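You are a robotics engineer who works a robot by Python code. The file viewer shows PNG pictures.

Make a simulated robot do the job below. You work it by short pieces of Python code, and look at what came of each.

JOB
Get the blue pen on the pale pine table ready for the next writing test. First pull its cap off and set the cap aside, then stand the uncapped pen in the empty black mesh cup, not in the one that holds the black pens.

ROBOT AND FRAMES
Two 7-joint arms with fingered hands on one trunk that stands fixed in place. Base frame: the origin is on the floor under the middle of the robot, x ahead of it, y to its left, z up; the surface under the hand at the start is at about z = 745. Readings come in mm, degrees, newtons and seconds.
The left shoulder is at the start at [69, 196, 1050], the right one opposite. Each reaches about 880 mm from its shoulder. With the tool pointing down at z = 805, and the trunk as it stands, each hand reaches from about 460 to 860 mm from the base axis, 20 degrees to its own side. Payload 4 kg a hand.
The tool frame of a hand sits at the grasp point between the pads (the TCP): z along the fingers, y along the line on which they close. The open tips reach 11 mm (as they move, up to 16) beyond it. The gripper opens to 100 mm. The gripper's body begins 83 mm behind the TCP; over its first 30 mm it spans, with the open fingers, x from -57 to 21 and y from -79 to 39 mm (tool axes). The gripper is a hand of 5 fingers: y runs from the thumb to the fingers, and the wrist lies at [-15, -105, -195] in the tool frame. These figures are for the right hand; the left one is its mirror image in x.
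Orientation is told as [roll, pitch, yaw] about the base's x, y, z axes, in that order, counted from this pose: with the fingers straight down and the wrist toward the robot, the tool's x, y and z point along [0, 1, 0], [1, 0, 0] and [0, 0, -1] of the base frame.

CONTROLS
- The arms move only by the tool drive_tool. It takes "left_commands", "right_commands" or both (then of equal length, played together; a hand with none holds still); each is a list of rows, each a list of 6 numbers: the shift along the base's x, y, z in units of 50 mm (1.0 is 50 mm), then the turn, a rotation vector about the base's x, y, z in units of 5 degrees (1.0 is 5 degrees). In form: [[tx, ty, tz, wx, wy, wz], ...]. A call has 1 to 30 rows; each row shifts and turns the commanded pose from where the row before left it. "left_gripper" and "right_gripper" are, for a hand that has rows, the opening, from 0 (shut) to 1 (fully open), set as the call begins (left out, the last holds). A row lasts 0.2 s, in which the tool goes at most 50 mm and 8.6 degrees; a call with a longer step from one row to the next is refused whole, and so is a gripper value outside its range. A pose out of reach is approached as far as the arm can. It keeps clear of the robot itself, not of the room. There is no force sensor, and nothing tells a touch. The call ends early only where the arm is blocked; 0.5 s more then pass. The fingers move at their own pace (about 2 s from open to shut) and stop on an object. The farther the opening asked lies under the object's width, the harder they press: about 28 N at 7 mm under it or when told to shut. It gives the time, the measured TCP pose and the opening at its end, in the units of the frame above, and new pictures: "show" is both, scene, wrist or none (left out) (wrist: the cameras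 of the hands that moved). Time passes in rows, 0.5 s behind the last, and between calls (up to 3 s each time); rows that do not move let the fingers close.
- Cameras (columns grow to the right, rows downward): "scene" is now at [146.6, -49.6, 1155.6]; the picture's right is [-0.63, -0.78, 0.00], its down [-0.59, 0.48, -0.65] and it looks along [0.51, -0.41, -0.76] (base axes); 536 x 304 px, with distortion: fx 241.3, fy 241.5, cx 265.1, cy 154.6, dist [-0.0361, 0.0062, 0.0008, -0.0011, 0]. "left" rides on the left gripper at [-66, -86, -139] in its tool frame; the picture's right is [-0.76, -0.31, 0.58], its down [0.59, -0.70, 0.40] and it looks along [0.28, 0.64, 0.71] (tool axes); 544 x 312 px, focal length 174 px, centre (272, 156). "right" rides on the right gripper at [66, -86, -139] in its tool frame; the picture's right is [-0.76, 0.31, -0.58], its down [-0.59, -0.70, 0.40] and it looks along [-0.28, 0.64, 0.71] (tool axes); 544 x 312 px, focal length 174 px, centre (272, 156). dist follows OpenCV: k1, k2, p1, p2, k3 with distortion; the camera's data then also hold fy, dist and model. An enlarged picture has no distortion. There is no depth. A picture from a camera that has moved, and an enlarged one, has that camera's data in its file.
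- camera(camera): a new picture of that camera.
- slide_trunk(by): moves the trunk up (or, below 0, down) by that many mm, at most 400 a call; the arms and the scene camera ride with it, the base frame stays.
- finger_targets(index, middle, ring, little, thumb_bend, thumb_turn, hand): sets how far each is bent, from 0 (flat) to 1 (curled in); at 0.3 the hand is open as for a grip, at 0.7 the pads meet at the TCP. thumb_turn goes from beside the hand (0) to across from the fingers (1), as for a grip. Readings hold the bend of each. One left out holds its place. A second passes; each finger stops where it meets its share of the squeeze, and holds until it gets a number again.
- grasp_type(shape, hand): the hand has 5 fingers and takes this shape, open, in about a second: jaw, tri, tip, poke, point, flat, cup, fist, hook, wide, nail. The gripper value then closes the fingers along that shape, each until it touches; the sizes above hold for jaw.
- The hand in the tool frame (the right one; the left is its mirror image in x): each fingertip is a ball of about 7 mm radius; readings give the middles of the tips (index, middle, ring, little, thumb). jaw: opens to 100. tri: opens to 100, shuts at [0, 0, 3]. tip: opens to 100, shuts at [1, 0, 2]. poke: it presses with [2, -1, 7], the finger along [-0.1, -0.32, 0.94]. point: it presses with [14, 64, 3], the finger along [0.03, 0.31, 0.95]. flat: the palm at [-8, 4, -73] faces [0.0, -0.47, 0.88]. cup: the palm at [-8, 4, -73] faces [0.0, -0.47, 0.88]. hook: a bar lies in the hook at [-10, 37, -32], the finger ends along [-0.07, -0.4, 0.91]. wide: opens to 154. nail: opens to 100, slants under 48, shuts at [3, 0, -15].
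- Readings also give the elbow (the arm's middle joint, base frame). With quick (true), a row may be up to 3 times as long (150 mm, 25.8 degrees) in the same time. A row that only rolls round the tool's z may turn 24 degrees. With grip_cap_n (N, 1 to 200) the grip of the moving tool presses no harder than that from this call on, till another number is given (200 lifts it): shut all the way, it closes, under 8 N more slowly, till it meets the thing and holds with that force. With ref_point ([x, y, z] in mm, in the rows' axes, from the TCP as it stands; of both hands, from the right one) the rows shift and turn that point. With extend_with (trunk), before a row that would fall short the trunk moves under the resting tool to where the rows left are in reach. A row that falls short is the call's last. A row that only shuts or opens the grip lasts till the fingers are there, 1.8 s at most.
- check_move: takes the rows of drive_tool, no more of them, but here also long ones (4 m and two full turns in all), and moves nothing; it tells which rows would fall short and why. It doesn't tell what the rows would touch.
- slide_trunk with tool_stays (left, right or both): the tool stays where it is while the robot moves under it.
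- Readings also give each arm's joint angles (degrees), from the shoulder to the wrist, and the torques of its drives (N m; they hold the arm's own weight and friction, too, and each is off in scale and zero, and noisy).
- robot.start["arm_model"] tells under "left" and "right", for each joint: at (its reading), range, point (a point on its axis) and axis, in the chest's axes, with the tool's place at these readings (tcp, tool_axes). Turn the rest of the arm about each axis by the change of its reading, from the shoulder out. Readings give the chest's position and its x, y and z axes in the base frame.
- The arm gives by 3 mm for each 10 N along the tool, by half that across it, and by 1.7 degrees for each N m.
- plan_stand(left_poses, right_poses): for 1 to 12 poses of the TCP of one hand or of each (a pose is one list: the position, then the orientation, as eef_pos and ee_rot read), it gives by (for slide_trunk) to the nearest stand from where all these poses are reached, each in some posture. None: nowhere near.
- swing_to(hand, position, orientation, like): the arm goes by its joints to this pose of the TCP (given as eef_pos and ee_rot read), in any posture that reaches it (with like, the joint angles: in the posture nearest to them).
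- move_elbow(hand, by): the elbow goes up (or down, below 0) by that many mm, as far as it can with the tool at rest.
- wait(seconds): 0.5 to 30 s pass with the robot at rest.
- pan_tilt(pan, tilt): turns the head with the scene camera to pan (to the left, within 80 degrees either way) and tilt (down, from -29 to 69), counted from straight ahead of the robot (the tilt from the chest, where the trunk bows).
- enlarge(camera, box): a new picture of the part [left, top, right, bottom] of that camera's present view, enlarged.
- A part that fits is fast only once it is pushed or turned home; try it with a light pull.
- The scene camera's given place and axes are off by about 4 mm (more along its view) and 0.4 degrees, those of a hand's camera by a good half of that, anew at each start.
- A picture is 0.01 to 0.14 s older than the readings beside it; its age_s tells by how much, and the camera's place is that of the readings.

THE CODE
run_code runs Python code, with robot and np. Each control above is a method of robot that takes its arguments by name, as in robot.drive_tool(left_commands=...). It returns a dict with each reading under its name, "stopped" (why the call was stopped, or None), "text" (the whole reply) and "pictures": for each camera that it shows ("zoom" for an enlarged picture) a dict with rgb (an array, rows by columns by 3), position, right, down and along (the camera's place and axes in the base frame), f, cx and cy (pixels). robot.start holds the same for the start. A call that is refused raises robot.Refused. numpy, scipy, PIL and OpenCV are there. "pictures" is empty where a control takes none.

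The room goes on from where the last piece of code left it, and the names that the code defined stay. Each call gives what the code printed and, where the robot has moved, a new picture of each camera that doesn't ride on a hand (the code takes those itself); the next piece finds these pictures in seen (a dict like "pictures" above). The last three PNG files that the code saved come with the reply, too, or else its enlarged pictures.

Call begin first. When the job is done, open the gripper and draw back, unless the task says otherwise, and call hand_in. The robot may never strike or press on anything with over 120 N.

Request:
begin()

```text
The code runs in /workdir/runs/start0.
t: 0.0
left_eef_pos: [643.4, 13.3, 1082.5]
left_ee_rot: [0.1, 0.0, 0.0]
left_opening: 99.9
left_shape: jaw
left_bend: [0.3, 0.3, 0.3, 0.3, 0.3, 0.98]
left_fingertips: [[-5.6, 55.2, -0.5], [11.5, 56.4, 5.0], [28.2, 57.6, 0.7], [42.0, 53.0, -21.3], [-0.9, -58.1, 3.1]]
left_joint angles: [94.5, 4.7, -37.4, 79.4, 33.1, -115.2, 39.8]
left_joint torques: [18.44, 0.51, 5.43, 3.6, -0.3, 0.49, 0.12]
left_elbow: [411.1, 207.2, 1043.3]
right_eef_pos: [325.3, -405.9, 1085.7]
right_ee_rot: [0.1, 0.1, 0.0]
right_opening: 100.0
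right_shape: jaw
right_bend: [0.3, 0.3, 0.3, 0.3, 0.3, 0.98]
right_fingertips: [[5.7, 55.1, -0.3], [-11.6, 56.5, 4.0], [-27.8, 57.0, 0.0], [-42.9, 52.6, -21.1], [0.3, -57.5, 2.7]]
right_joint angles: [18.8, 79.4, 52.4, 125.7, 96.6, -115.2, 30.1]
right_joint torques: [3.97, 13.7, 3.07, -2.6, -0.29, 0.74, 0.06]
right_elbow: [92.6, -536.4, 1015.6]
trunk travel left (down, up): [-250.0, 497.0]
chest position: [50.5, -1.2, 1052.7]
chest axes: [[0.9863, 0.0002, -0.1652], [-0.0002, 1.0, 0.0002], [0.1652, -0.0001, 0.9863]]
head pan, tilt: [-39.0, 49.1]
at 0 s; pictures: scene
```

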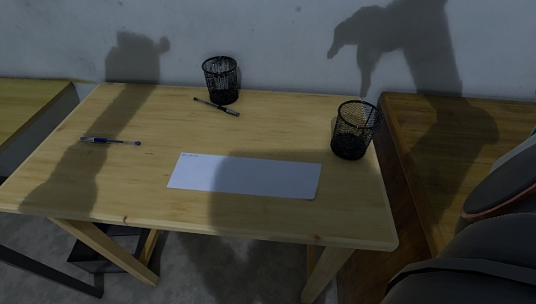

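```python
import json
s=robot.start
for k,v in s.items():
    if k not in('pictures','text'): print(k,v)
p=s['pictures']['scene']
print({k:v for k,v in p.items() if k!='rgb'})
from PIL import Image
Image.fromarray(p['rgb']).resize((1608,912),Image.LANCZOS).save('s0.png')
z=robot.enlarge(camera='scene',box=[70,115,160,166])
Image.fromarray(z['pictures']['zoom']['rgb']).save('z0.png')
zpen0=z['pictures']['zoom']
print({k:v for k,v in zpen0.items() if k!='rgb'},zpen0['rgb'].shape)
z=robot.enlarge(camera='scene',box=[180,45,400,170])
Image.fromarray(z['pictures']['zoom']['rgb']).save('z1.png')
```

```text
stopped None
t 0.0
left_eef_pos [643.4, 13.3, 1082.5]
left_ee_rot [0.1, 0.0, 0.0]
left_opening 99.9
left_shape jaw
left_bend [0.3, 0.3, 0.3, 0.3, 0.3, 0.98]
left_fingertips [[-5.6, 55.2, -0.5], [11.5, 56.4, 5.0], [28.2, 57.6, 0.7], [42.0, 53.0, -21.3], [-0.9, -58.1, 3.1]]
left_joint angles [94.5, 4.7, -37.4, 79.4, 33.1, -115.2, 39.8]
left_joint torques [18.44, 0.51, 5.43, 3.6, -0.3, 0.49, 0.12]
left_elbow [411.1, 207.2, 1043.3]
right_eef_pos [325.3, -405.9, 1085.7]
right_ee_rot [0.1, 0.1, 0.0]
right_opening 100.0
right_shape jaw
right_bend [0.3, 0.3, 0.3, 0.3, 0.3, 0.98]
right_fingertips [[5.7, 55.1, -0.3], [-11.6, 56.5, 4.0], [-27.8, 57.0, 0.0], [-42.9, 52.6, -21.1], [0.3, -57.5, 2.7]]
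right_joint angles [18.8, 79.4, 52.4, 125.7, 96.6, -115.2, 30.1]
right_joint torques [3.97, 13.7, 3.07, -2.6, -0.29, 0.74, 0.06]
right_elbow [92.6, -536.4, 1015.6]
trunk travel left (down, up) [-250.0, 497.0]
chest position [50.5, -1.2, 1052.7]
chest axes [[0.9863, 0.0002, -0.1652], [-0.0002, 1.0, 0.0002], [0.1652, -0.0001, 0.9863]]
head pan, tilt [-39.0, 49.1]
arm_model {'left': {'at': [94.48, 4.74, -37.36, 79.44, 33.12, -115.16, 39.84], 'range': [[-66.0, 170.0], [-23.0, 147.0], [-147.0, 147.0], [2.0, 144.0], [-164.0, 164.0], [-115.0, 115.0], [-172.0, 172.0]], 'point': [[19.5, 125.4, 0.2], [19.5, 196.3, 0.2], [121.8, 204.9, 8.3], [360.1, 206.3, 51.3], [407.1, 153.4, 130.0], [443.7, 28.6, 301.8], [483.6, 28.6, 263.9]], 'axis': [[0.0, -1.0, 0.0001], [-0.0786, 0.0001, 0.9969], [-0.9935, -0.0826, -0.0783], [0.1131, -0.7922, -0.5997], [-0.1699, 0.5793, -0.7972], [-0.4401, -0.7684, -0.4646], [-0.7258, -0.0002, 0.6879]], 'slides': [False, False, False, False, False, False, False], 'tcp': [579.8, 13.6, 127.0], 'tool_axes': [[-0.0007, 1.0, -0.0005], [0.9862, 0.0008, 0.1657], [0.1657, -0.0004, -0.9862]]}, 'right': {'at': [18.78, 79.37, 52.43, 125.65, 96.61, -115.17, 30.1], 'range': [[-66.0, 170.0], [-23.0, 147.0], [-147.0, 147.0], [2.0, 144.0], [-164.0, 164.0], [-115.0, 115.0], [-172.0, 172.0]], 'point': [[19.5, -125.1, 0.3], [19.5, -196.0, 0.3], [25.6, -297.2, -17.7], [49.8, -537.8, -31.2], [80.4, -518.6, 68.3], [130.0, -420.8, 253.7], [169.9, -420.8, 215.8]], 'axis': [[0.0, -1.0, 0.0001], [-0.9466, 0.0, -0.3223], [0.0594, -0.9829, -0.1745], [-0.9435, -0.1124, 0.3118], [0.2303, 0.4542, 0.8606], [0.3453, -0.865, 0.3641], [0.7255, 0.0, -0.6882]], 'slides': [False, False, False, False, False, False, False], 'tcp': [266.0, -405.8, 78.8], 'tool_axes': [[-0.0002, 1.0, -0.0003], [0.9863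, 0.0003, 0.1652], [0.1652, -0.0002, -0.9863]]}}
{'position': array([ 146.6,  -49.6, 1155.6]), 'right': array([-6.289e-01, -7.775e-01,  1.000e-04]), 'down': array([-0.5878,  0.4754, -0.6546]), 'along': array([ 0.5089, -0.4118, -0.7559]), 'f': 241.3, 'cx': 265.1, 'cy': 154.6, 'fy': 241.5, 'dist': array([-0.0361,  0.0062,  0.0008, -0.0011,  0.    ]), 'model': 'radial', 'age_s': 0.069}
{'position': array([ 146.6,  -49.6, 1155.6]), 'right': array([-6.289e-01, -7.775e-01,  1.000e-04]), 'down': array([-0.5878,  0.4754, -0.6546]), 'along': array([ 0.5089, -0.4118, -0.7559]), 'f': 1384.2, 'cx': 1141.7, 'cy': 236.3, 'age_s': 0.069} (306, 536, 3)
at 0 s; pictures: s0.png, z0.png, z1.png
```

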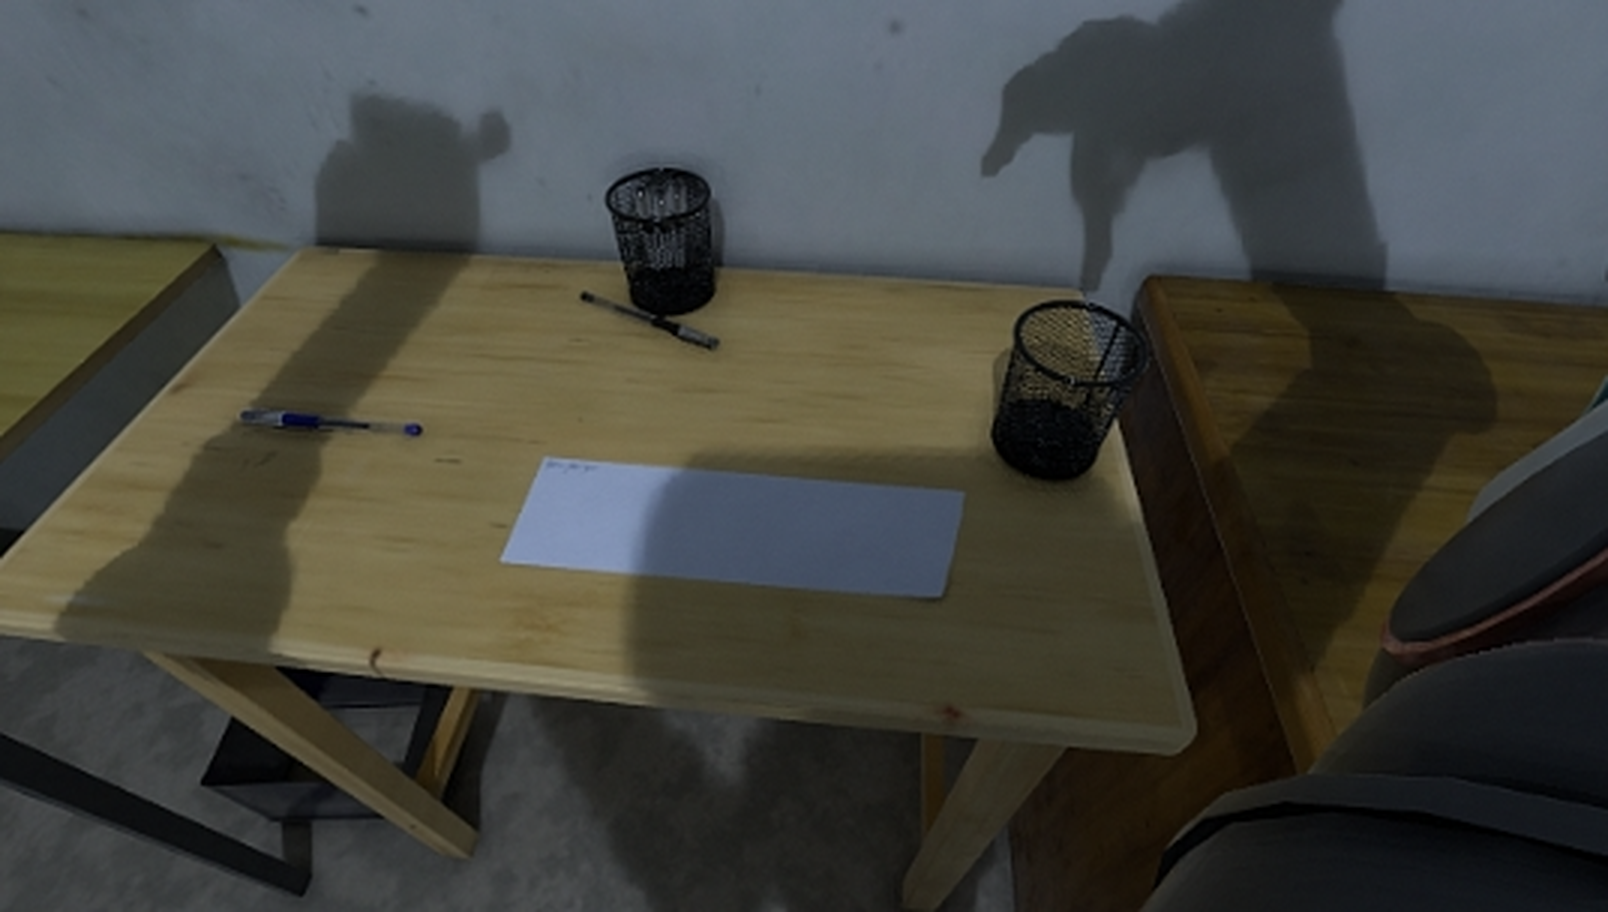

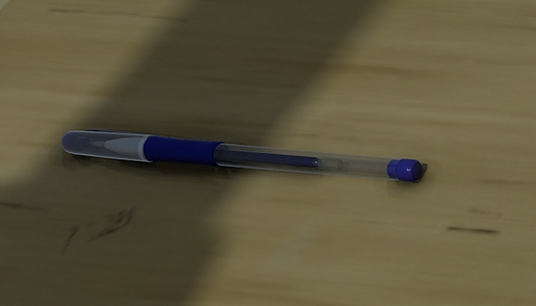

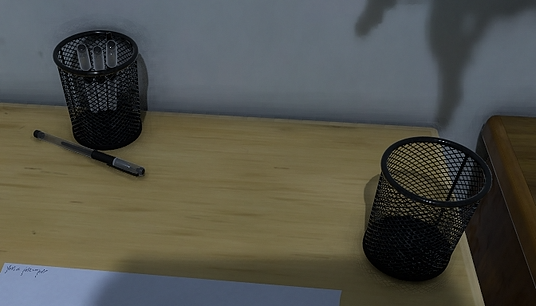

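```python
import cv2
from scipy.spatial.transform import Rotation as Rot
np.set_printoptions(precision=1,suppress=True,linewidth=150)
def ray(p,u,v):
    if p.get('dist') is not None:
        K=np.array([[p['f'],0,p['cx']],[0,p.get('fy',p['f']),p['cy']],[0,0,1]])
        x,y=cv2.undistortPoints(np.array([[[u,v]]],float),K,np.array(p['dist'],float))[0,0]
    else:
        x,y=(u-p['cx'])/p['f'],(v-p['cy'])/p['f']
    d=x*np.array(p['right'])+y*np.array(p['down'])+np.array(p['along'])
    return np.array(p['position'],float),d/np.linalg.norm(d)
def atz(p,u,v,z):
    o,d=ray(p,u,v); return o+d*(z-o[2])/d[2]
def proj(p,P):
    P=np.array(P,float)-p['position']
    c=np.array([P@p['right'],P@p['down'],P@p['along']])
    if p.get('dist') is not None:
        K=np.array([[p['f'],0,p['cx']],[0,p.get('fy',p['f']),p['cy']],[0,0,1]])
        return cv2.projectPoints(c[None],np.zeros(3),np.zeros(3),K,np.array(p['dist'],float))[0][0,0]
    return np.array([p['cx']+p['f']*c[0]/c[2],p['cy']+p['f']*c[1]/c[2]])
def tri(rs):
    A=np.zeros((3,3));b=np.zeros(3)
    for o,d in rs:
        M=np.eye(3)-np.outer(d,d);A+=M;b+=M@o
    X=np.linalg.solve(A,b)
    return X,[float(np.linalg.norm(np.cross(X-o,d))) for o,d in rs]
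p0=robot.start['pictures']['scene']
for n,(u,v) in dict(cap_end=(62,142),cap_mouth=(148,149),grip_end=(218,154),tail=(424,171)).items():
    print(n,atz(zpen0,u,v,750))
for n,(u,v) in dict(tl=(302,249),tr=(1085,290),br=(1195,745),bl=(0,630),l2=(0,565),cupE=(1045,440),cupF=(672,290),bp1=(583,297),bp2=(718,345),sh1=(544,457),sh2=(964,491),sh3=(944,597),sh4=(501,561)).items():
    print(n,atz(p0,u/3,v/3,745))
for zz in (830,845,860):
    print(zz,atz(p0,1082/3,343/3,zz),atz(p0,1015/3,335/3,zz),atz(p0,1148/3,350/3,zz))
for c in ('left','right'):
    r=robot.camera(camera=c); Image.fromarray(r['pictures'][c]['rgb']).resize((1088,624),Image.LANCZOS).save(c+'.png')
    print({k:v for k,v in r['pictures'][c].items() if k!='rgb'})
```

```text
cap_end [739.3  42.9 750. ]
cap_mouth [712.7  16.4 750. ]
grip_end [691.6  -5.  750. ]
tail [629.2 -67.  750. ]
tl [972.3 -61.9 745. ]
tr [ 419.6 -627.8  745. ]
br [ 115.8 -317.4  745. ]
bl [635.5 213.7 745. ]
l2 [696.7 211.  745. ]
cupE [ 320.1 -439.5  745. ]
cupF [ 666.6 -319.6  745. ]
bp1 [ 710.5 -248.5  745. ]
bp2 [ 572.6 -307.2  745. ]
sh1 [ 548.3 -129.3  745. ]
sh2 [ 325.4 -352.4  745. ]
sh3 [ 273.5 -276.5  745. ]
sh4 [480.6 -64.2 745. ]
830 [ 326.4 -454.1  830. ] [ 361.7 -423.8  830. ] [ 292.7 -484.4  830. ]
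845 [ 318.1 -435.5  845. ] [ 351.8 -406.6  845. ] [ 286.  -464.4  845. ]
860 [ 309.8 -416.8  860. ] [ 341.9 -389.3  860. ] [ 279.2 -444.4  860. ]
{'position': array([ 557.4,  -52.4, 1220.5]), 'right': array([-0.3, -0.8, -0.6]), 'down': array([-0.7,  0.6, -0.4]), 'along': array([ 0.6,  0.3, -0.7]), 'f': 173.6, 'cx': 272.0, 'cy': 156.0, 'age_s': 0.094}
{'position': array([ 238.2, -340.5, 1224.8]), 'right': array([ 0.3, -0.8,  0.6]), 'down': array([-0.7, -0.6, -0.4]), 'along': array([ 0.6, -0.3, -0.7]), 'f': 173.6, 'cx': 272.0, 'cy': 156.0, 'age_s': 0.085}
at 0 s; pictures: left.png, right.png
```

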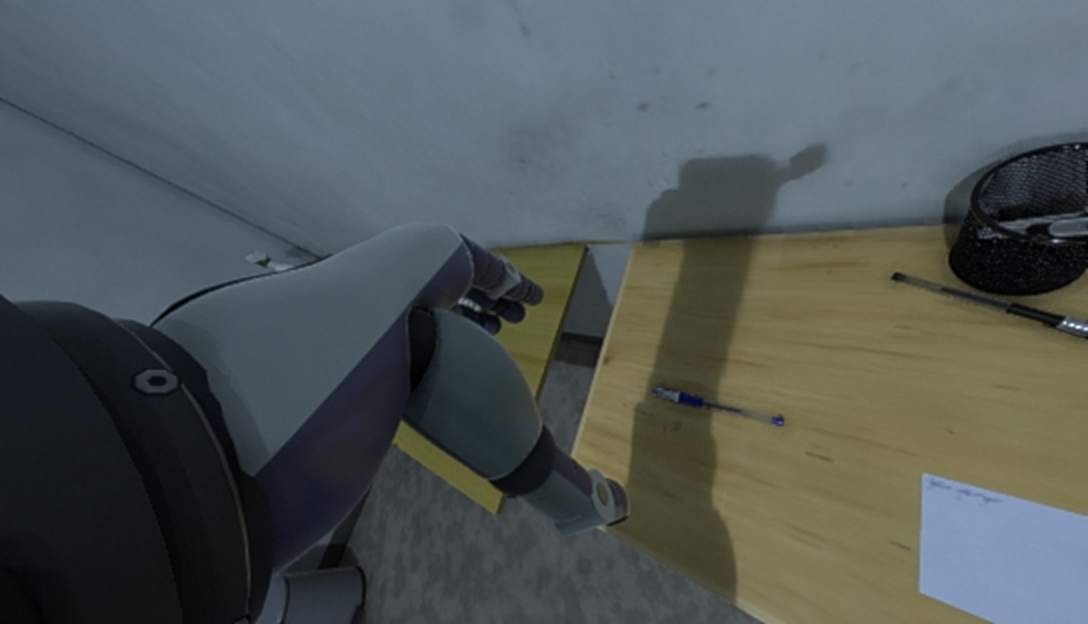

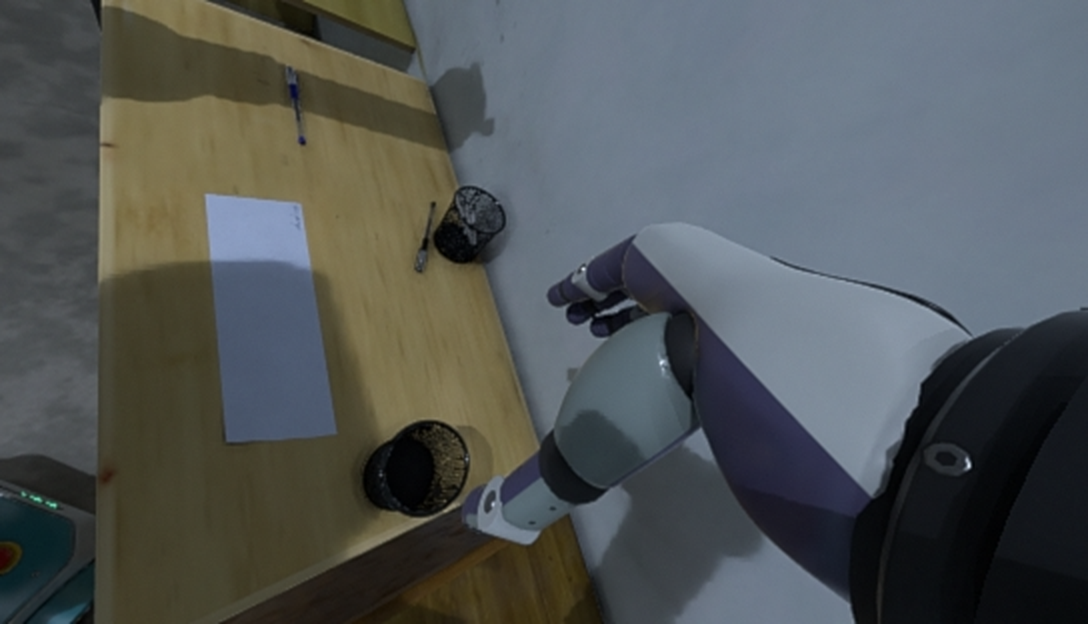

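```python
def zoom(cam,box,name=None,scale=2):
    z=robot.enlarge(camera=cam,box=[int(b) for b in box])['pictures']['zoom']
    if name:
        im=Image.fromarray(z['rgb']); im.resize((im.width*scale,im.height*scale),Image.LANCZOS).save(name)
    return z
zl=zoom('left',[315,178,405,229],'a.png')
zr=zoom('right',[100,25,196,80],'b.png')
zs=zoom('scene',[70,115,160,166],'c.png')
for yaw in (-45,135):
    print(yaw,robot.plan_stand(right_poses=[[655,-41,755,0,0,yaw]])['text'])
    print(yaw,robot.plan_stand(left_poses=[[700,4,755,0,0,yaw]])['text'])
```

```text
-45 by: 0.0
-45 by: -200.0
135 by: -200.0
135 by: None
at 0 s; pictures: scene, a.png, b.png, c.png
```

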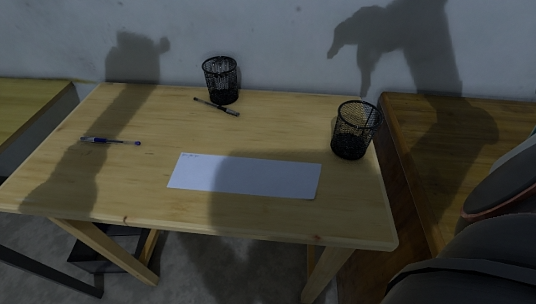

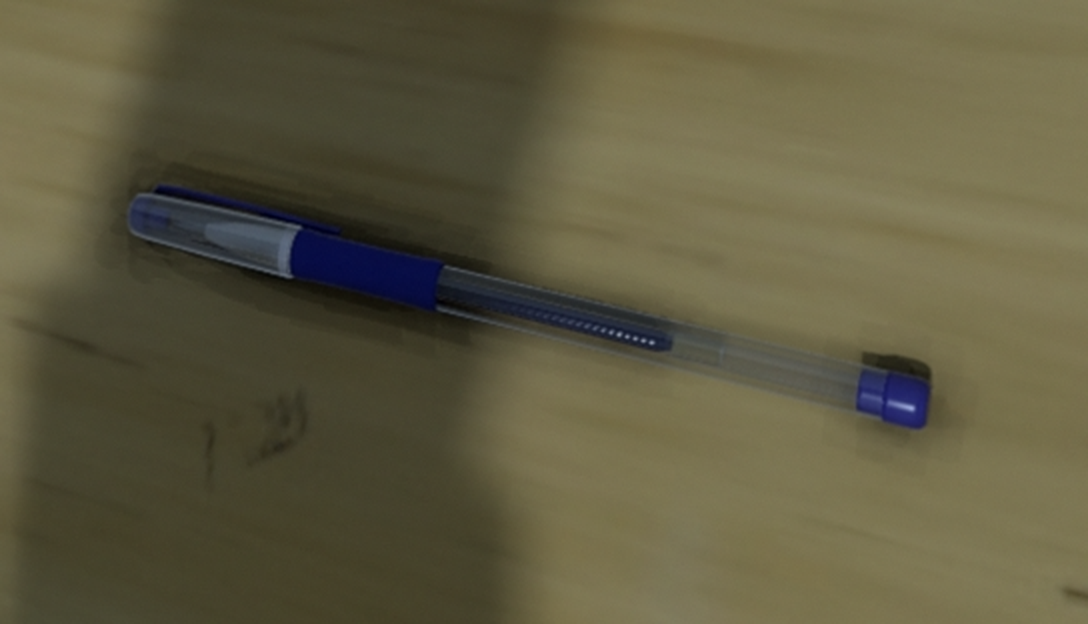

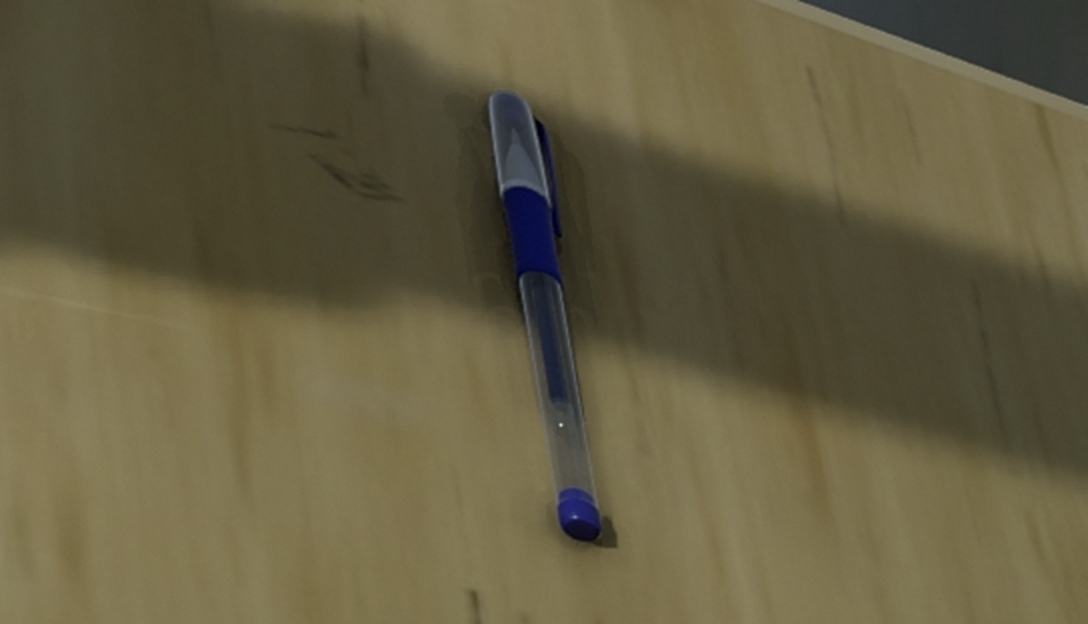

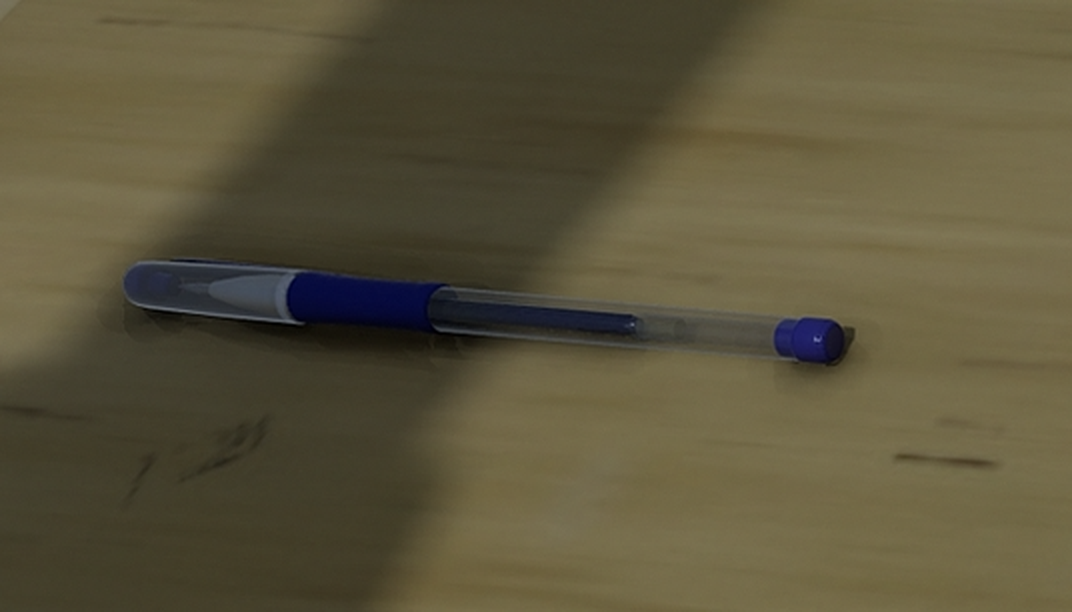

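```python
def R2(p,u,v,s=2): return ray(p,(u+0.5)/s-0.5,(v+0.5)/s-0.5)
pts={'cap_end':[(130,213),(506,94),(126,284)],'mouth':[(297,253),(527,203),(300,298)],'grip_end':[(440,287),(541,284),(440,308)],'tail':[(927,403),(583,528),(830,343)],'mark':[(209,430),(330,134),(150,457)]}
for n,(a,b,c) in pts.items():
    print(n,tri([R2(zl,*a),R2(zr,*b),R2(zs,*c)]), tri([R2(zl,*a),R2(zr,*b)]))
# arm model
AM=robot.start['arm_model']
R0=np.array([[0,1,0],[1,0,0],[0,0,-1.]]).T
def rpy2R(r): return Rot.from_euler('xyz',r,degrees=True).as_matrix()@R0
def R2rpy(R): return Rot.from_matrix(R@R0.T).as_euler('xyz',degrees=True)
def fk(h,q,st=None,allpts=False):
    st=st or S
    m=AM[h]; R=np.eye(3); t=np.zeros(3); P=[]
    for i in range(7):
        a=np.array(m['axis'][i]);a=a/np.linalg.norm(a);p=np.array(m['point'][i])
        P.append(R@p+t)
        Ri=Rot.from_rotvec(a*np.radians(q[i]-m['at'][i])).as_matrix()
        t=R@(p-Ri@p)+t; R=R@Ri
    C=np.array(st['chest axes']).T; c=np.array(st['chest position'])
    pos=C@(R@np.array(m['tcp'])+t)+c; Rt=C@R@np.array(m['tool_axes']).T
    if allpts: return pos,Rt,np.array([C@x+c for x in P])
    return pos,Rt
S=robot.start
for h in('left','right'):
    pos,R,P=fk(h,S[h+'_joint angles'],allpts=True); print(pos,R2rpy(R));print(P)
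from scipy.optimize import least_squares
def ik(h,pos,R,q0=None,st=None,n=1,seed=0):
    rg=np.array(AM[h]['range']); rs=np.random.RandomState(seed); out=[]
    for k in range(n):
        q=np.array(q0,float) if (k==0 and q0 is not None) else rs.uniform(rg[:,0]*.8,rg[:,1]*.8)
        q=np.clip(q,rg[:,0]+.1,rg[:,1]-.1)
        mid=rg.mean(1);hw=(rg[:,1]-rg[:,0])/2
        def f(q):
            p,Rr=fk(h,q,st)
            return np.r_[p-pos,np.degrees(Rot.from_matrix(Rr@R.T).as_rotvec())*3,0.6*((q-mid)/hw)**3]
        r=least_squares(f,q,bounds=(rg[:,0],rg[:,1]),max_nfev=60)
        e=np.linalg.norm(r.fun[:6])
        out.append((round(e,1),r.x,fk(h,r.x,st,True)[2][3]))
    return sorted(out,key=lambda x:(x[0],np.sum(((x[1]-mid)/hw)**6)))
for o in ik('right',np.array([655,-41,755.]),rpy2R([0,0,-45]),S['right_joint angles'],n=5): print(o)
for o in ik('left',np.array([725,30,755.]),rpy2R([0,0,-45]),S['left_joint angles'],n=5): print(o)
```

```text
cap_end (array([741.5,  39.2, 751.3]), [5.213090583878059, 2.9855112432392983, 4.27582732001467]) (array([736.7,  33.7, 760.6]), [2.1410186712137076, 2.141018671213772])
mouth (array([715.5,  12.3, 749.8]), [4.867040753523115, 2.0357955009023883, 4.100974812074801]) (array([712. ,   7.9, 757.1]), [1.918883953379203, 1.918883953379272])
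grip_end (array([694.5,  -8.8, 749.9]), [4.648286448269267, 2.076196917793949, 3.79101489998838]) (array([691.6, -12.6, 756.7]), [2.008333624451144, 2.0083336244512946])
tail (array([635.2, -67.9, 749.4]), [5.10158515835923, 1.8814594249087784, 4.224471686042784]) (array([633.2, -71. , 755.8]), [2.265725107328244, 2.2657251073283313])
mark (array([694.3,  48.9, 744.7]), [4.352941121109965, 2.4296937427074585, 3.2400109870774685]) (array([691.4,  44.7, 751.7]), [2.1513785029985675, 2.151378502998649])
[ 643.2   12.3 1082.1] [0.1 0.  0. ]
[[  69.7  124.2 1049.7]
 [  69.7  195.1 1049.7]
 [ 172.   203.7 1040.8]
 [ 414.1  204.9 1044. ]
 [ 473.5  151.9 1113.8]
 [ 538.    27.  1277. ]
 [ 571.1   27.1 1233. ]]
[ 325.8 -406.9 1086.3] [-0.1  0.   0. ]
[[  69.8 -126.3 1049.7]
 [  69.8 -197.2 1049.7]
 [  72.9 -298.4 1031. ]
 [  94.6 -539.  1013.8]
 [ 141.2 -519.7 1106.8]
 [ 220.7 -421.6 1281.4]
 [ 253.8 -421.7 1237.4]]
(np.float64(0.0), array([  95.7,   12.6, -101.6,   76.8,   54.7,  -91. ,  113.3]), array([ 410.2, -243. , 1021.3]))
(np.float64(0.0), array([  77.6,   11.9,  -73.5,   76.8,   29.7, -104. ,   99. ]), array([ 390.3, -239.1,  930. ]))
(np.float64(0.0), array([  54.7,   -5.9,  -31.9,   76.7,  -17.9, -107.2,   66.9]), array([ 329.1, -146. ,  828.5]))
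(np.float64(82.9), array([ 87.9, -23. , 147. ,   2. , 164. , -83.2,  78.2]), array([380.5, -78.3, 959.7]))
(np.float64(140.9), array([ 42.6, -23. ,   9.2,  94.1, 157.5,  86. , 172. ]), array([268.7, -67.5, 800. ]))
(np.float64(0.0), array([ 66.6,   8.3, -33.8,  58.8,  46.6, -71.5, -20.9]), array([370.7, 228.1, 885.3]))
(np.float64(0.0), array([  75.4,   16.6,  -58.2,   58.8, -114.6,   60.9,  167. ]), array([383.2, 268.6, 927. ]))
(np.float64(0.0), array([  78.5,   18.2,  -65.5,   58.8, -109.2,   57.5,  168.6]), array([386.7, 276.3, 941.8]))
(np.float64(14.4), array([ 72.4, -23. ,  39.1,  49. , 164. ,  81.7, 124.3]), array([368.6,  78.8, 923.6]))
(np.float64(181.6), array([104.6, -23. , 147. ,  77.6, -26.5, -67. , 172. ]), array([ 393.2,   76.4, 1052.9]))
at 0 s; pictures: none, as the robot has not moved
```

```python
def big(p,name,scale=2):
    im=Image.fromarray(p['rgb']); im.resize((im.width*scale,im.height*scale),Image.LANCZOS).save(name)
r=robot.pan_tilt(pan=25,tilt=35); big(r['pictures']['scene'],'a.png'); pA=r['pictures']['scene']
r=robot.pan_tilt(pan=-5,tilt=42); big(r['pictures']['scene'],'b.png'); pB=r['pictures']['scene']
S=r
print(r['text'])
zs2=zoom('scene',[220,110,310,170],'c.png')
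```

```text
t: 3.1
left_eef_pos: [643.4, 13.3, 1082.5]
left_ee_rot: [0.1, 0.0, 0.0]
left_opening: 99.9
left_shape: jaw
left_bend: [0.3, 0.3, 0.3, 0.3, 0.3, 0.98]
left_fingertips: [[-5.6, 55.2, -0.5], [11.5, 56.4, 5.0], [28.2, 57.6, 0.7], [42.0, 53.0, -21.3], [-0.9, -58.1, 3.1]]
left_joint angles: [94.5, 4.7, -37.4, 79.4, 33.1, -115.2, 39.8]
left_joint torques: [18.73, 0.57, 4.92, 3.32, -0.28, 0.52, 0.11]
left_elbow: [411.1, 207.2, 1043.3]
right_eef_pos: [325.3, -405.9, 1085.7]
right_ee_rot: [0.1, 0.1, 0.0]
right_opening: 100.0
right_shape: jaw
right_bend: [0.3, 0.3, 0.3, 0.3, 0.3, 0.98]
right_fingertips: [[5.7, 55.1, -0.3], [-11.6, 56.5, 4.0], [-27.8, 57.0, 0.0], [-42.9, 52.6, -21.1], [0.3, -57.5, 2.7]]
right_joint angles: [18.8, 79.4, 52.4, 125.7, 96.6, -115.2, 30.1]
right_joint torques: [4.62, 13.14, 3.2, -2.66, -0.29, 0.69, 0.1]
right_elbow: [92.6, -536.4, 1015.6]
trunk travel left (down, up): [-250.0, 497.0]
chest position: [50.5, -1.2, 1052.7]
chest axes: [[0.9863, 0.0002, -0.1652], [-0.0002, 1.0, 0.0002], [0.1652, -0.0001, 0.9863]]
head pan, tilt: [-5.0, 42.0]
at 3 s; pictures: scene, a.png, b.png, c.png
```

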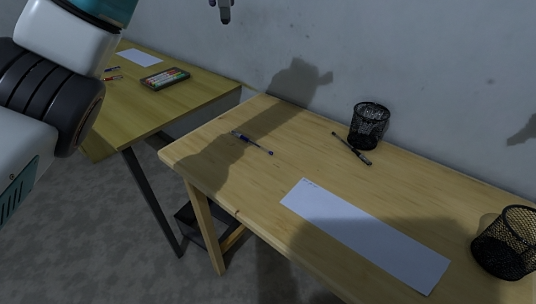

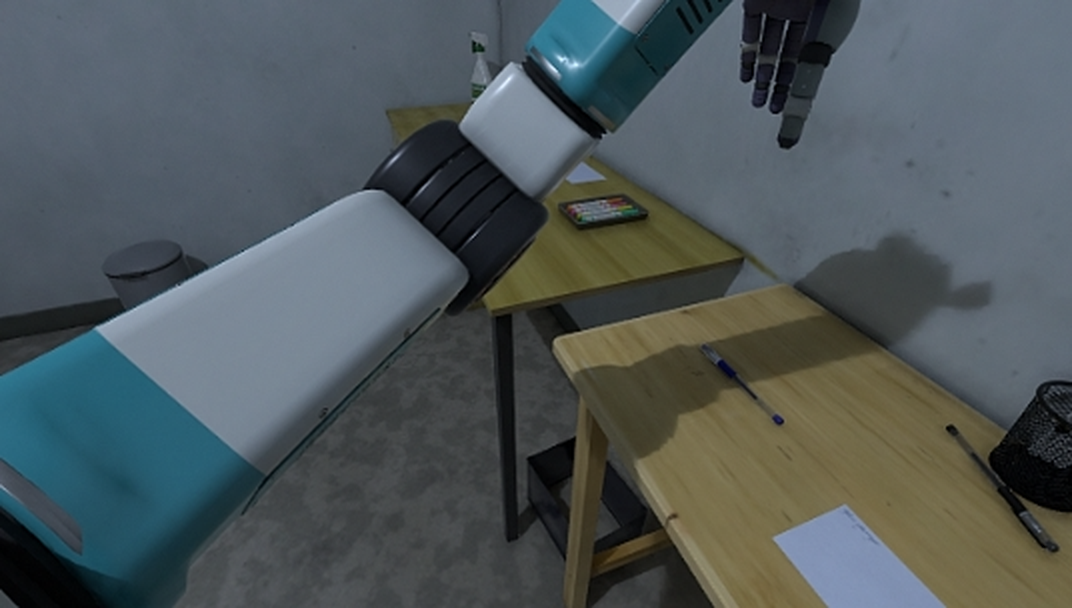

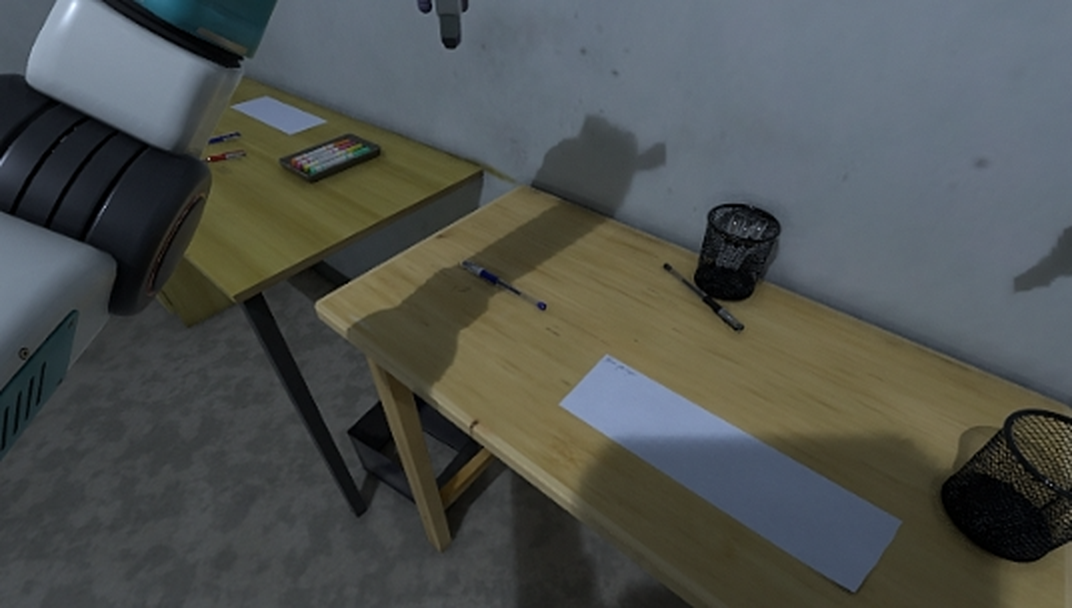

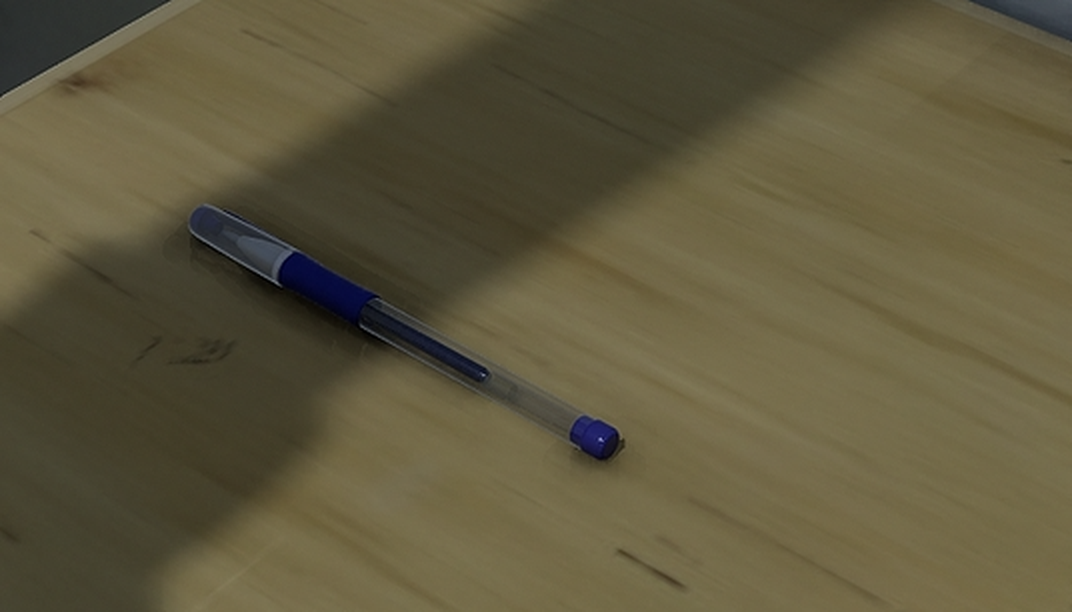

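```python
def upd(r):
    global S
    if 'left_eef_pos' in r: S=r
    return r
def pose(h): return np.array(S[h+'_eef_pos'],float),rpy2R(S[h+'_ee_rot'])
def mkrows(p0,R0_,p1,R1,step=30,ang=6,n=None):
    dp=np.array(p1,float)-p0; rv=np.degrees(Rot.from_matrix(R1@R0_.T).as_rotvec())
    n=n or max(1,int(np.ceil(max(np.linalg.norm(dp)/step,np.linalg.norm(rv)/ang))))
    return [list(np.r_[dp/n/50,rv/n/5]) for _ in range(n)]
def toR(o,h): 
    if o is None: return pose(h)[1]
    o=np.array(o,float); return o if o.shape==(3,3) else rpy2R(o)
def st(h=None):
    for k in ([h] if h else ['left','right']):
        print(k,S[k+'_eef_pos'],S[k+'_ee_rot'],'open',S[k+'_opening'],S[k+'_shape'],'q',S[k+'_joint angles'],'elb',S[k+'_elbow'])
    if S.get('stopped'): print('STOPPED',S['stopped'])
def tips(h):
    print(h,'tips',S[h+'_fingertips'],'bend',S[h+'_bend'])
def chk(h,p,o=None,**k):
    p0_,R0_=pose(h); rows=mkrows(p0_,R0_,p,toR(o,h),**k)
    if len(rows)>30: rows=mkrows(p0_,R0_,p,toR(o,h),n=30)
    print(robot.check_move(**{h+'_commands':rows})['text'])
def go(h,p=None,o=None,step=30,ang=6,grip=None,quiet=False,**kw):
    p0_,R0_=pose(h); rows=mkrows(p0_,R0_,p0_ if p is None else p,toR(o,h),step,ang)
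    for i in range(0,len(rows),30):
        a={h+'_commands':rows[i:i+30]}
        if grip is not None: a[h+'_gripper']=grip
        r=upd(robot.drive_tool(**a,**kw))
        if r['stopped']: break
    if not quiet or r['stopped']: st(h)
    return r
def rel(h,d,rv=(0,0,0),n=1,grip=None,quiet=False,**kw):
    a={h+'_commands':[list(np.r_[np.array(d,float)/n/50,np.array(rv,float)/n/5])]*n}
    if grip is not None: a[h+'_gripper']=grip
    r=upd(robot.drive_tool(**a,**kw))
    if not quiet or r['stopped']: st(h)
    return r
def cam(c,name=None,scale=2):
    p=robot.camera(camera=c)['pictures'][c]
    if name: big(p,name,scale)
    return p
chk('left',[600,330,960],[0,0,-20])
chk('right',[560,-120,900],[0,0,-30])
```

```text
every row is in reach
left fingertips at the last pose, as now bent (base frame): [[649.0, 306.0, 960.0], [657.0, 321.0, 956.0], [664.0, 337.0, 960.0], [664.0, 353.0, 981.0], [545.0, 350.0, 957.0]]
every row is in reach
right fingertips at the last pose, as now bent (base frame): [[611.0, -143.0, 901.0], [604.0, -158.0, 897.0], [596.0, -173.0, 901.0], [585.0, -184.0, 922.0], [510.0, -91.0, 897.0]]
at 3 s; pictures: scene
```

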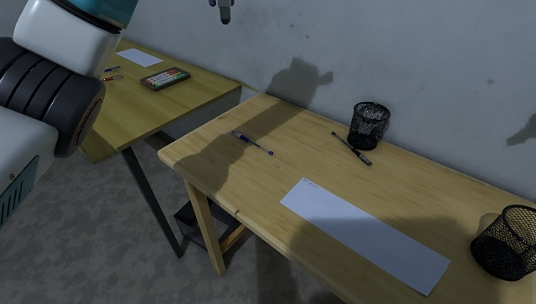

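```python
go('left',[600,330,980],[0,0,-20])
go('right',[560,-130,930],[0,0,-30])
r=upd(robot.grasp_type(shape='tri',hand='right')); tips('right')
for g in (0.4,0.2,0.1,0.0):
    rel('right',[0,0,0],grip=g,quiet=True); print(g,S['right_opening']); tips('right')
cam('right','a.png'); cam('scene','b.png');
```

```text
left [601.2, 327.6, 979.1] [-0.2, -0.2, -19.9] open 99.9 jaw q [77.9, 58.8, -37.7, 95.4, 75.3, -87.1, 7.2] elb [259.2, 481.8, 1004.0]
right [562.7, -129.6, 929.5] [-0.2, 0.0, -29.7] open 100.0 jaw q [-46.0, 146.3, 61.2, 113.2, 76.8, -81.3, 107.0] elb [326.5, -365.3, 1209.7]
right tips [[8.0, 54.2, 0.1], [-9.0, 56.9, 4.1], [-24.0, -14.9, -34.7], [-35.3, -13.4, -41.9], [0.3, -57.5, 2.7]] bend [0.31, 0.3, 0.91, 0.91, 0.29, 0.98]
0.4 38.3
right tips [[8.0, 26.2, 4.4], [-8.7, 26.8, 3.9], [-24.1, -15.8, -40.9], [-33.5, -16.0, -49.0], [0.4, -27.6, 2.6]] bend [0.54, 0.54, 0.94, 0.96, 0.55, 1.0]
0.2 18.3
right tips [[9.5, 17.7, 4.0], [-8.8, 17.4, 4.1], [-24.1, -15.8, -40.9], [-33.5, -16.0, -49.0], [-0.3, -16.6, 2.7]] bend [0.61, 0.62, 0.94, 0.96, 0.63, 1.0]
0.1 12.4
right tips [[8.8, 11.2, 3.7], [-8.7, 10.4, 2.8], [-23.5, -16.6, -41.7], [-32.5, -15.5, -50.3], [0.1, -9.2, 1.1]] bend [0.68, 0.69, 0.94, 0.96, 0.67, 1.0]
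0.0 0.0
right tips [[9.2, 6.0, 2.1], [-7.8, 3.6, 4.2], [-23.6, -17.5, -40.6], [-33.6, -15.8, -49.1], [0.5, -6.6, 4.4]] bend [0.7, 0.71, 0.94, 0.96, 0.7, 1.0]
at 17 s; pictures: scene, a.png, b.png
```

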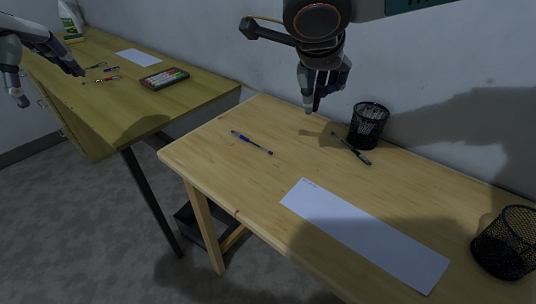

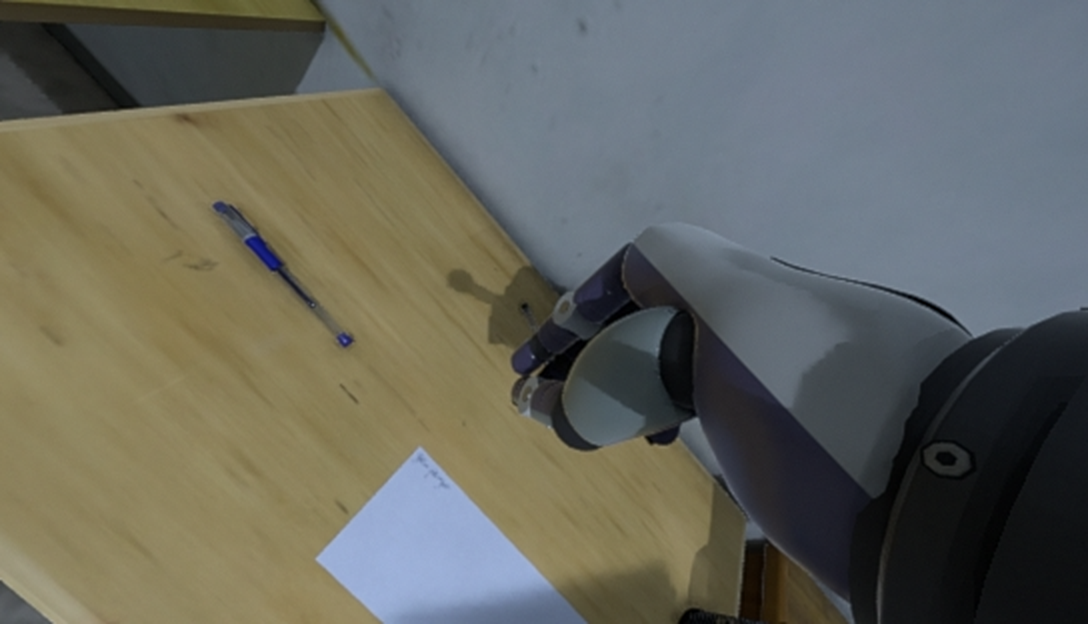

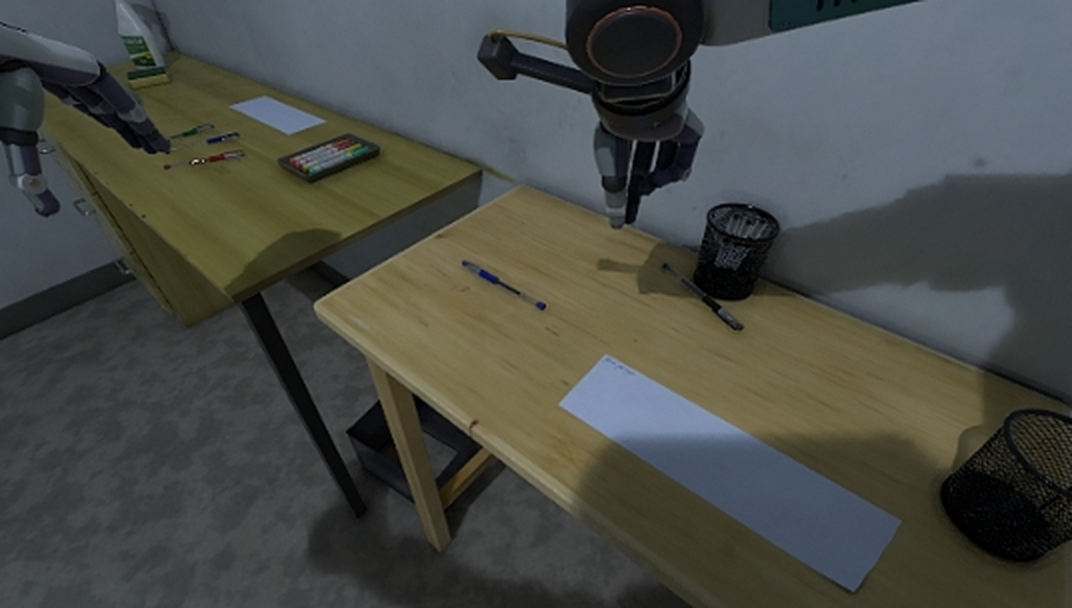

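```python
chk('right',[655,-47,790],[0,0,-45])
chk('right',[655,-47,752],[0,0,-45])
for o in ik('right',np.array([655,-47,755.]),rpy2R([0,0,-45]),S['right_joint angles'],n=8): print(o)
# cup poses: tool x down, tool z horizontal at azimuth az
def Rcup(az,tilt=0):
    z=np.array([np.cos(np.radians(az)),np.sin(np.radians(az)),0]);x=np.array([0,0,-1.]);y=np.cross(z,x)
    R=np.c_[x,y,z]
    return Rot.from_rotvec(y*np.radians(tilt)).as_matrix()@R
for az in (-150,-120,-90,-60,-30,0,30):
    R=Rcup(az); o=ik('right',np.array([320,-438,880.]),R,n=6)
    print(az,'wrist',np.array([320,-438,880.])+R@[-15,-105,-195],o[0],o[1])
```

```text
right hand would fall short: row 2, 3, 4, 5, 6, 7 (row 2: joint 1, 2 at its end (1 is at the shoulder); short by 10.0 mm and 1.0 degrees; another posture of the arm reaches the last pose; with extend_with the robot looks for a place from which the rows are in reach)
right fingertips at the last pose, as now bent (base frame): [[666.0, -45.0, 788.0], [652.0, -55.0, 786.0], [626.0, -52.0, 831.0], [620.0, -59.0, 839.0], [651.0, -43.0, 786.0]]
right hand would fall short: row 2, 3, 4, 5, 6, 7, 8 (row 2: joint 1, 2 at its end (1 is at the shoulder); short by 5.0 mm and 0.0 degrees; another posture of the arm reaches the last pose; with extend_with the robot looks for a place from which the rows are in reach)
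right fingertips at the last pose, as now bent (base frame): [[665.0, -45.0, 749.0], [652.0, -55.0, 747.0], [626.0, -52.0, 792.0], [620.0, -59.0, 800.0], [651.0, -43.0, 747.0]]
(np.float64(0.0), array([  95.7,   13.5, -101.5,   77.4,   54.4,  -90.9,  113.1]), array([ 408.7, -248.1, 1021.2]))
(np.float64(0.0), array([ 102.6,   11.5, -112.5,   77.4, -116.7,   84.3,  -63. ]), array([ 411.3, -237.4, 1057.1]))
(np.float64(0.0), array([  54.8,   -4.7,  -32.4,   77.4,  -16.6, -107.4,   67.1]), array([ 329.5, -152.6,  828.5]))
(np.float64(0.0), array([  54.2,   -5.6,  -31.1,   77.4,  -18.3, -107. ,   65.9]), array([ 327.1, -147.8,  826.7]))
(np.float64(0.0), array([  54.1,   -5.9,  -30.6,   77.4,  -18.9, -106.9,   65.6]), array([ 326.4, -146.3,  826.2]))
(np.float64(81.2), array([ 87.9, -23. , 147. ,   2. , 164. , -83.6,  78. ]), array([380.1, -78. , 960.3]))
(np.float64(93.3), array([-66. , 147. ,  58. , 103. ,  59.1, -59.2, 124.3]), array([ 365.3, -362.1, 1110.1]))
(np.float64(138.3), array([ 43. , -23. ,   9.9,  94.1, 157.1,  86.2, 172. ]), array([269.8, -67.4, 801.2]))
-150 wrist [ 436.4 -249.6  895. ] (np.float64(0.0), array([  22.9,   -4. ,   12.1,  116. , -102.6,  -95.4,  -38.3]), array([ 177.6, -179.1,  723.4])) (np.float64(0.0), array([  22.9,   -4. ,   12.1,  116. , -102.6,  -95.4,  -38.3]), array([ 177.6, -179.1,  723.4]))
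-120 wrist [ 326.6 -216.6  895. ] (np.float64(0.0), array([  4.6,   2.7,   2.9, 136.7, -81.3, -84.8, -42.1]), array([  70.4, -214.2,  705.9])) (np.float64(0.0), array([  4.7,   1. ,   3.7, 136.7,  98.2,  82.9, 137.6]), array([  70.9, -204.4,  705.5]))
-90 wrist [ 215. -243.  895.] (np.float64(29.9), array([-16.8,  25.1,  -0.8, 144. , -67.6, -78.2, -23.4]), array([ -41.4, -341.8,  757.8])) (np.float64(29.9), array([-16.8,  25.1,  -0.8, 144. , -67.6, -78.2, -23.4]), array([ -41.4, -341.8,  757.8]))
-60 wrist [ 131.6 -321.6  895. ] (np.float64(36.3), array([-40.6,   7.4,  35.7, 144. , -35.8,  -5.2, -24.7]), array([-174.4, -258. ,  814.2])) (np.float64(36.3), array([ -34.2,   -0.8,   39.9,  144. , -118.7,    9. ,   55.3]), array([-151.2, -210.6,  785.6]))
-30 wrist [  98.6 -431.4  895. ] (np.float64(0.0), array([-27.9,   3.5,  62.7, 140.1, -77. ,  49.5,  37.1]), array([-126.7, -244.4,  770.6])) (np.float64(0.0), array([  10.5,  121.5,  -84. ,  140.1,   88.2,   83. , -108.2]), array([  69.4, -505. , 1203.4]))
0 wrist [ 125. -543.  895.] (np.float64(0.0), array([-26.2,  21.1,  64.8, 119.9, -51.2,  75.3,  23.9]), array([-101.5, -345.7,  790.5])) (np.float64(0.0), array([ 26.4, 121.1, -88.4, 119.9,  52.1,  76.3, -77.7]), array([  25.5, -505.9, 1195. ]))
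30 wrist [ 203.6 -626.4  895. ] (np.float64(0.0), array([ 20.5, 113.1, -72.8,  98.7,  26.9,  91.9, -58.8]), array([  57. , -523.5, 1157.9])) (np.float64(0.0), array([  86.7,  114. , -110.4,   98.7,    4.1,   84.5,  -32.6]), array([ -44. , -521.5, 1064.8]))
at 17 s; pictures: scene
```

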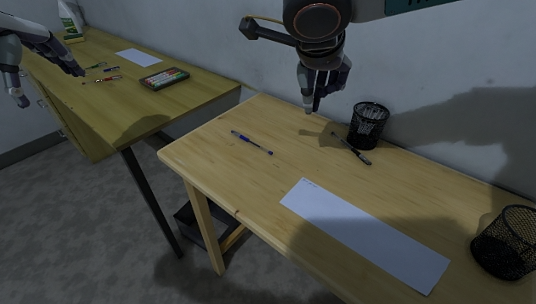

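```python
nw=np.array([0.716,-0.698,0]); 
def simpath(h,q0,q1,n=10):
    for s in np.linspace(0,1,n+1):
        q=np.array(q0)*(1-s)+np.array(q1)*s
        p,R,P=fk(h,q,allpts=True)
        print(round(s,1),'tcp',p,'wrist',P[5],'elb',P[3],'wall',[int(739-nw@x) for x in (p,P[5],P[3])])
sol=ik('right',np.array([560,-130,950.]),rpy2R([0,0,-30]),[70,25,-60,100,40,-100,90],n=4)
for o in sol: print(o)
simpath('right',S['right_joint angles'],sol[0][1])
```

```text
(np.float64(0.0), array([ 122. ,   37.8, -100.8,  112.7,   71.5,  -94.6,  102.2]), array([ 338.5, -383.7, 1155.7]))
(np.float64(0.0), array([115.5,  38.5, -92.9, 112.7,  68. , -99.8, 100.2]), array([ 345.9, -386.5, 1127.9]))
(np.float64(0.0), array([-44.6, 145.9,  62.8, 112.6,  78.7, -82.7, 105.3]), array([ 319.7, -366.8, 1214.3]))
(np.float64(42.7), array([ 54.2, -23. ,  -0.3, 116.8, 134.4, 115. , 172. ]), array([313.3, -62.5, 846.9]))
0.0 tcp [ 560.9 -130.4  931.8] wrist [ 462.3  -90.9 1126.8] elb [ 324.  -365.5 1208.8] wall [246, 344, 251]
0.1 tcp [ 568.  -282.3  989.7] wrist [ 466.  -202.  1169.9] elb [ 247.2 -422.5 1239.6] wall [135, 264, 267]
0.2 tcp [ 532.2 -405.9 1016.8] wrist [ 441.4 -308.8 1194.6] elb [ 170.1 -471.  1232.1] wall [74, 207, 288]
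0.3 tcp [ 486.9 -482.8  999.9] wrist [ 407.7 -393.6 1187.2] elb [ 110.8 -508.1 1191. ] wall [53, 172, 305]
0.4 tcp [ 461.8 -504.5  952.3] wrist [ 387.9 -442.5 1152.3] elb [  83.2 -531.5 1129.2] wall [56, 152, 308]
0.5 tcp [ 468.1 -473.5  901. ] wrist [ 394.7 -448.2 1109. ] elb [  93.  -539.8 1065.3] wall [73, 143, 295]
0.6 tcp [ 496.6 -402.8  870. ] wrist [ 423.9 -411.8 1079.7] elb [ 136.1 -533.  1018.2] wall [102, 148, 269]
0.7 tcp [ 527.8 -312.4  867.5] wrist [ 458.4 -341.9 1076.3] elb [ 199.6 -511.8 1002.1] wall [143, 172, 238]
0.8 tcp [ 547.6 -224.7  886.2] wrist [ 479.4 -253.5 1095.5] elb [ 265.9 -478.1 1023.1] wall [190, 218, 214]
0.9 tcp [ 555.3 -159.7  914.7] wrist [ 478.4 -164.1 1123. ] elb [ 316.8 -434.5 1077.9] wall [229, 281, 208]
1.0 tcp [ 560. -130.  950.] wrist [ 461.4  -90.3 1144.9] elb [ 338.5 -383.7 1155.7] wall [247, 345, 228]
at 17 s; pictures: none, as the robot has not moved
```

```python
go('right',[400,-330,1030],[0,0,-5],grip=0.4)
go('right',[330,-400,1050],[0,-15,0])
```

```text
right [398.9, -330.0, 1029.8] [-0.1, -0.4, -5.0] open 38.0 tri q [-17.7, 91.4, 65.1, 134.1, 88.7, -92.3, 49.2] elb [96.0, -540.7, 1076.1]
right [330.9, -398.6, 1050.0] [0.1, -14.9, -0.1] open 38.0 tri q [-9.7, 66.9, 78.8, 138.3, 89.8, -99.7, 26.0] elb [42.9, -522.5, 948.1]
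at 21 s; pictures: scene
```

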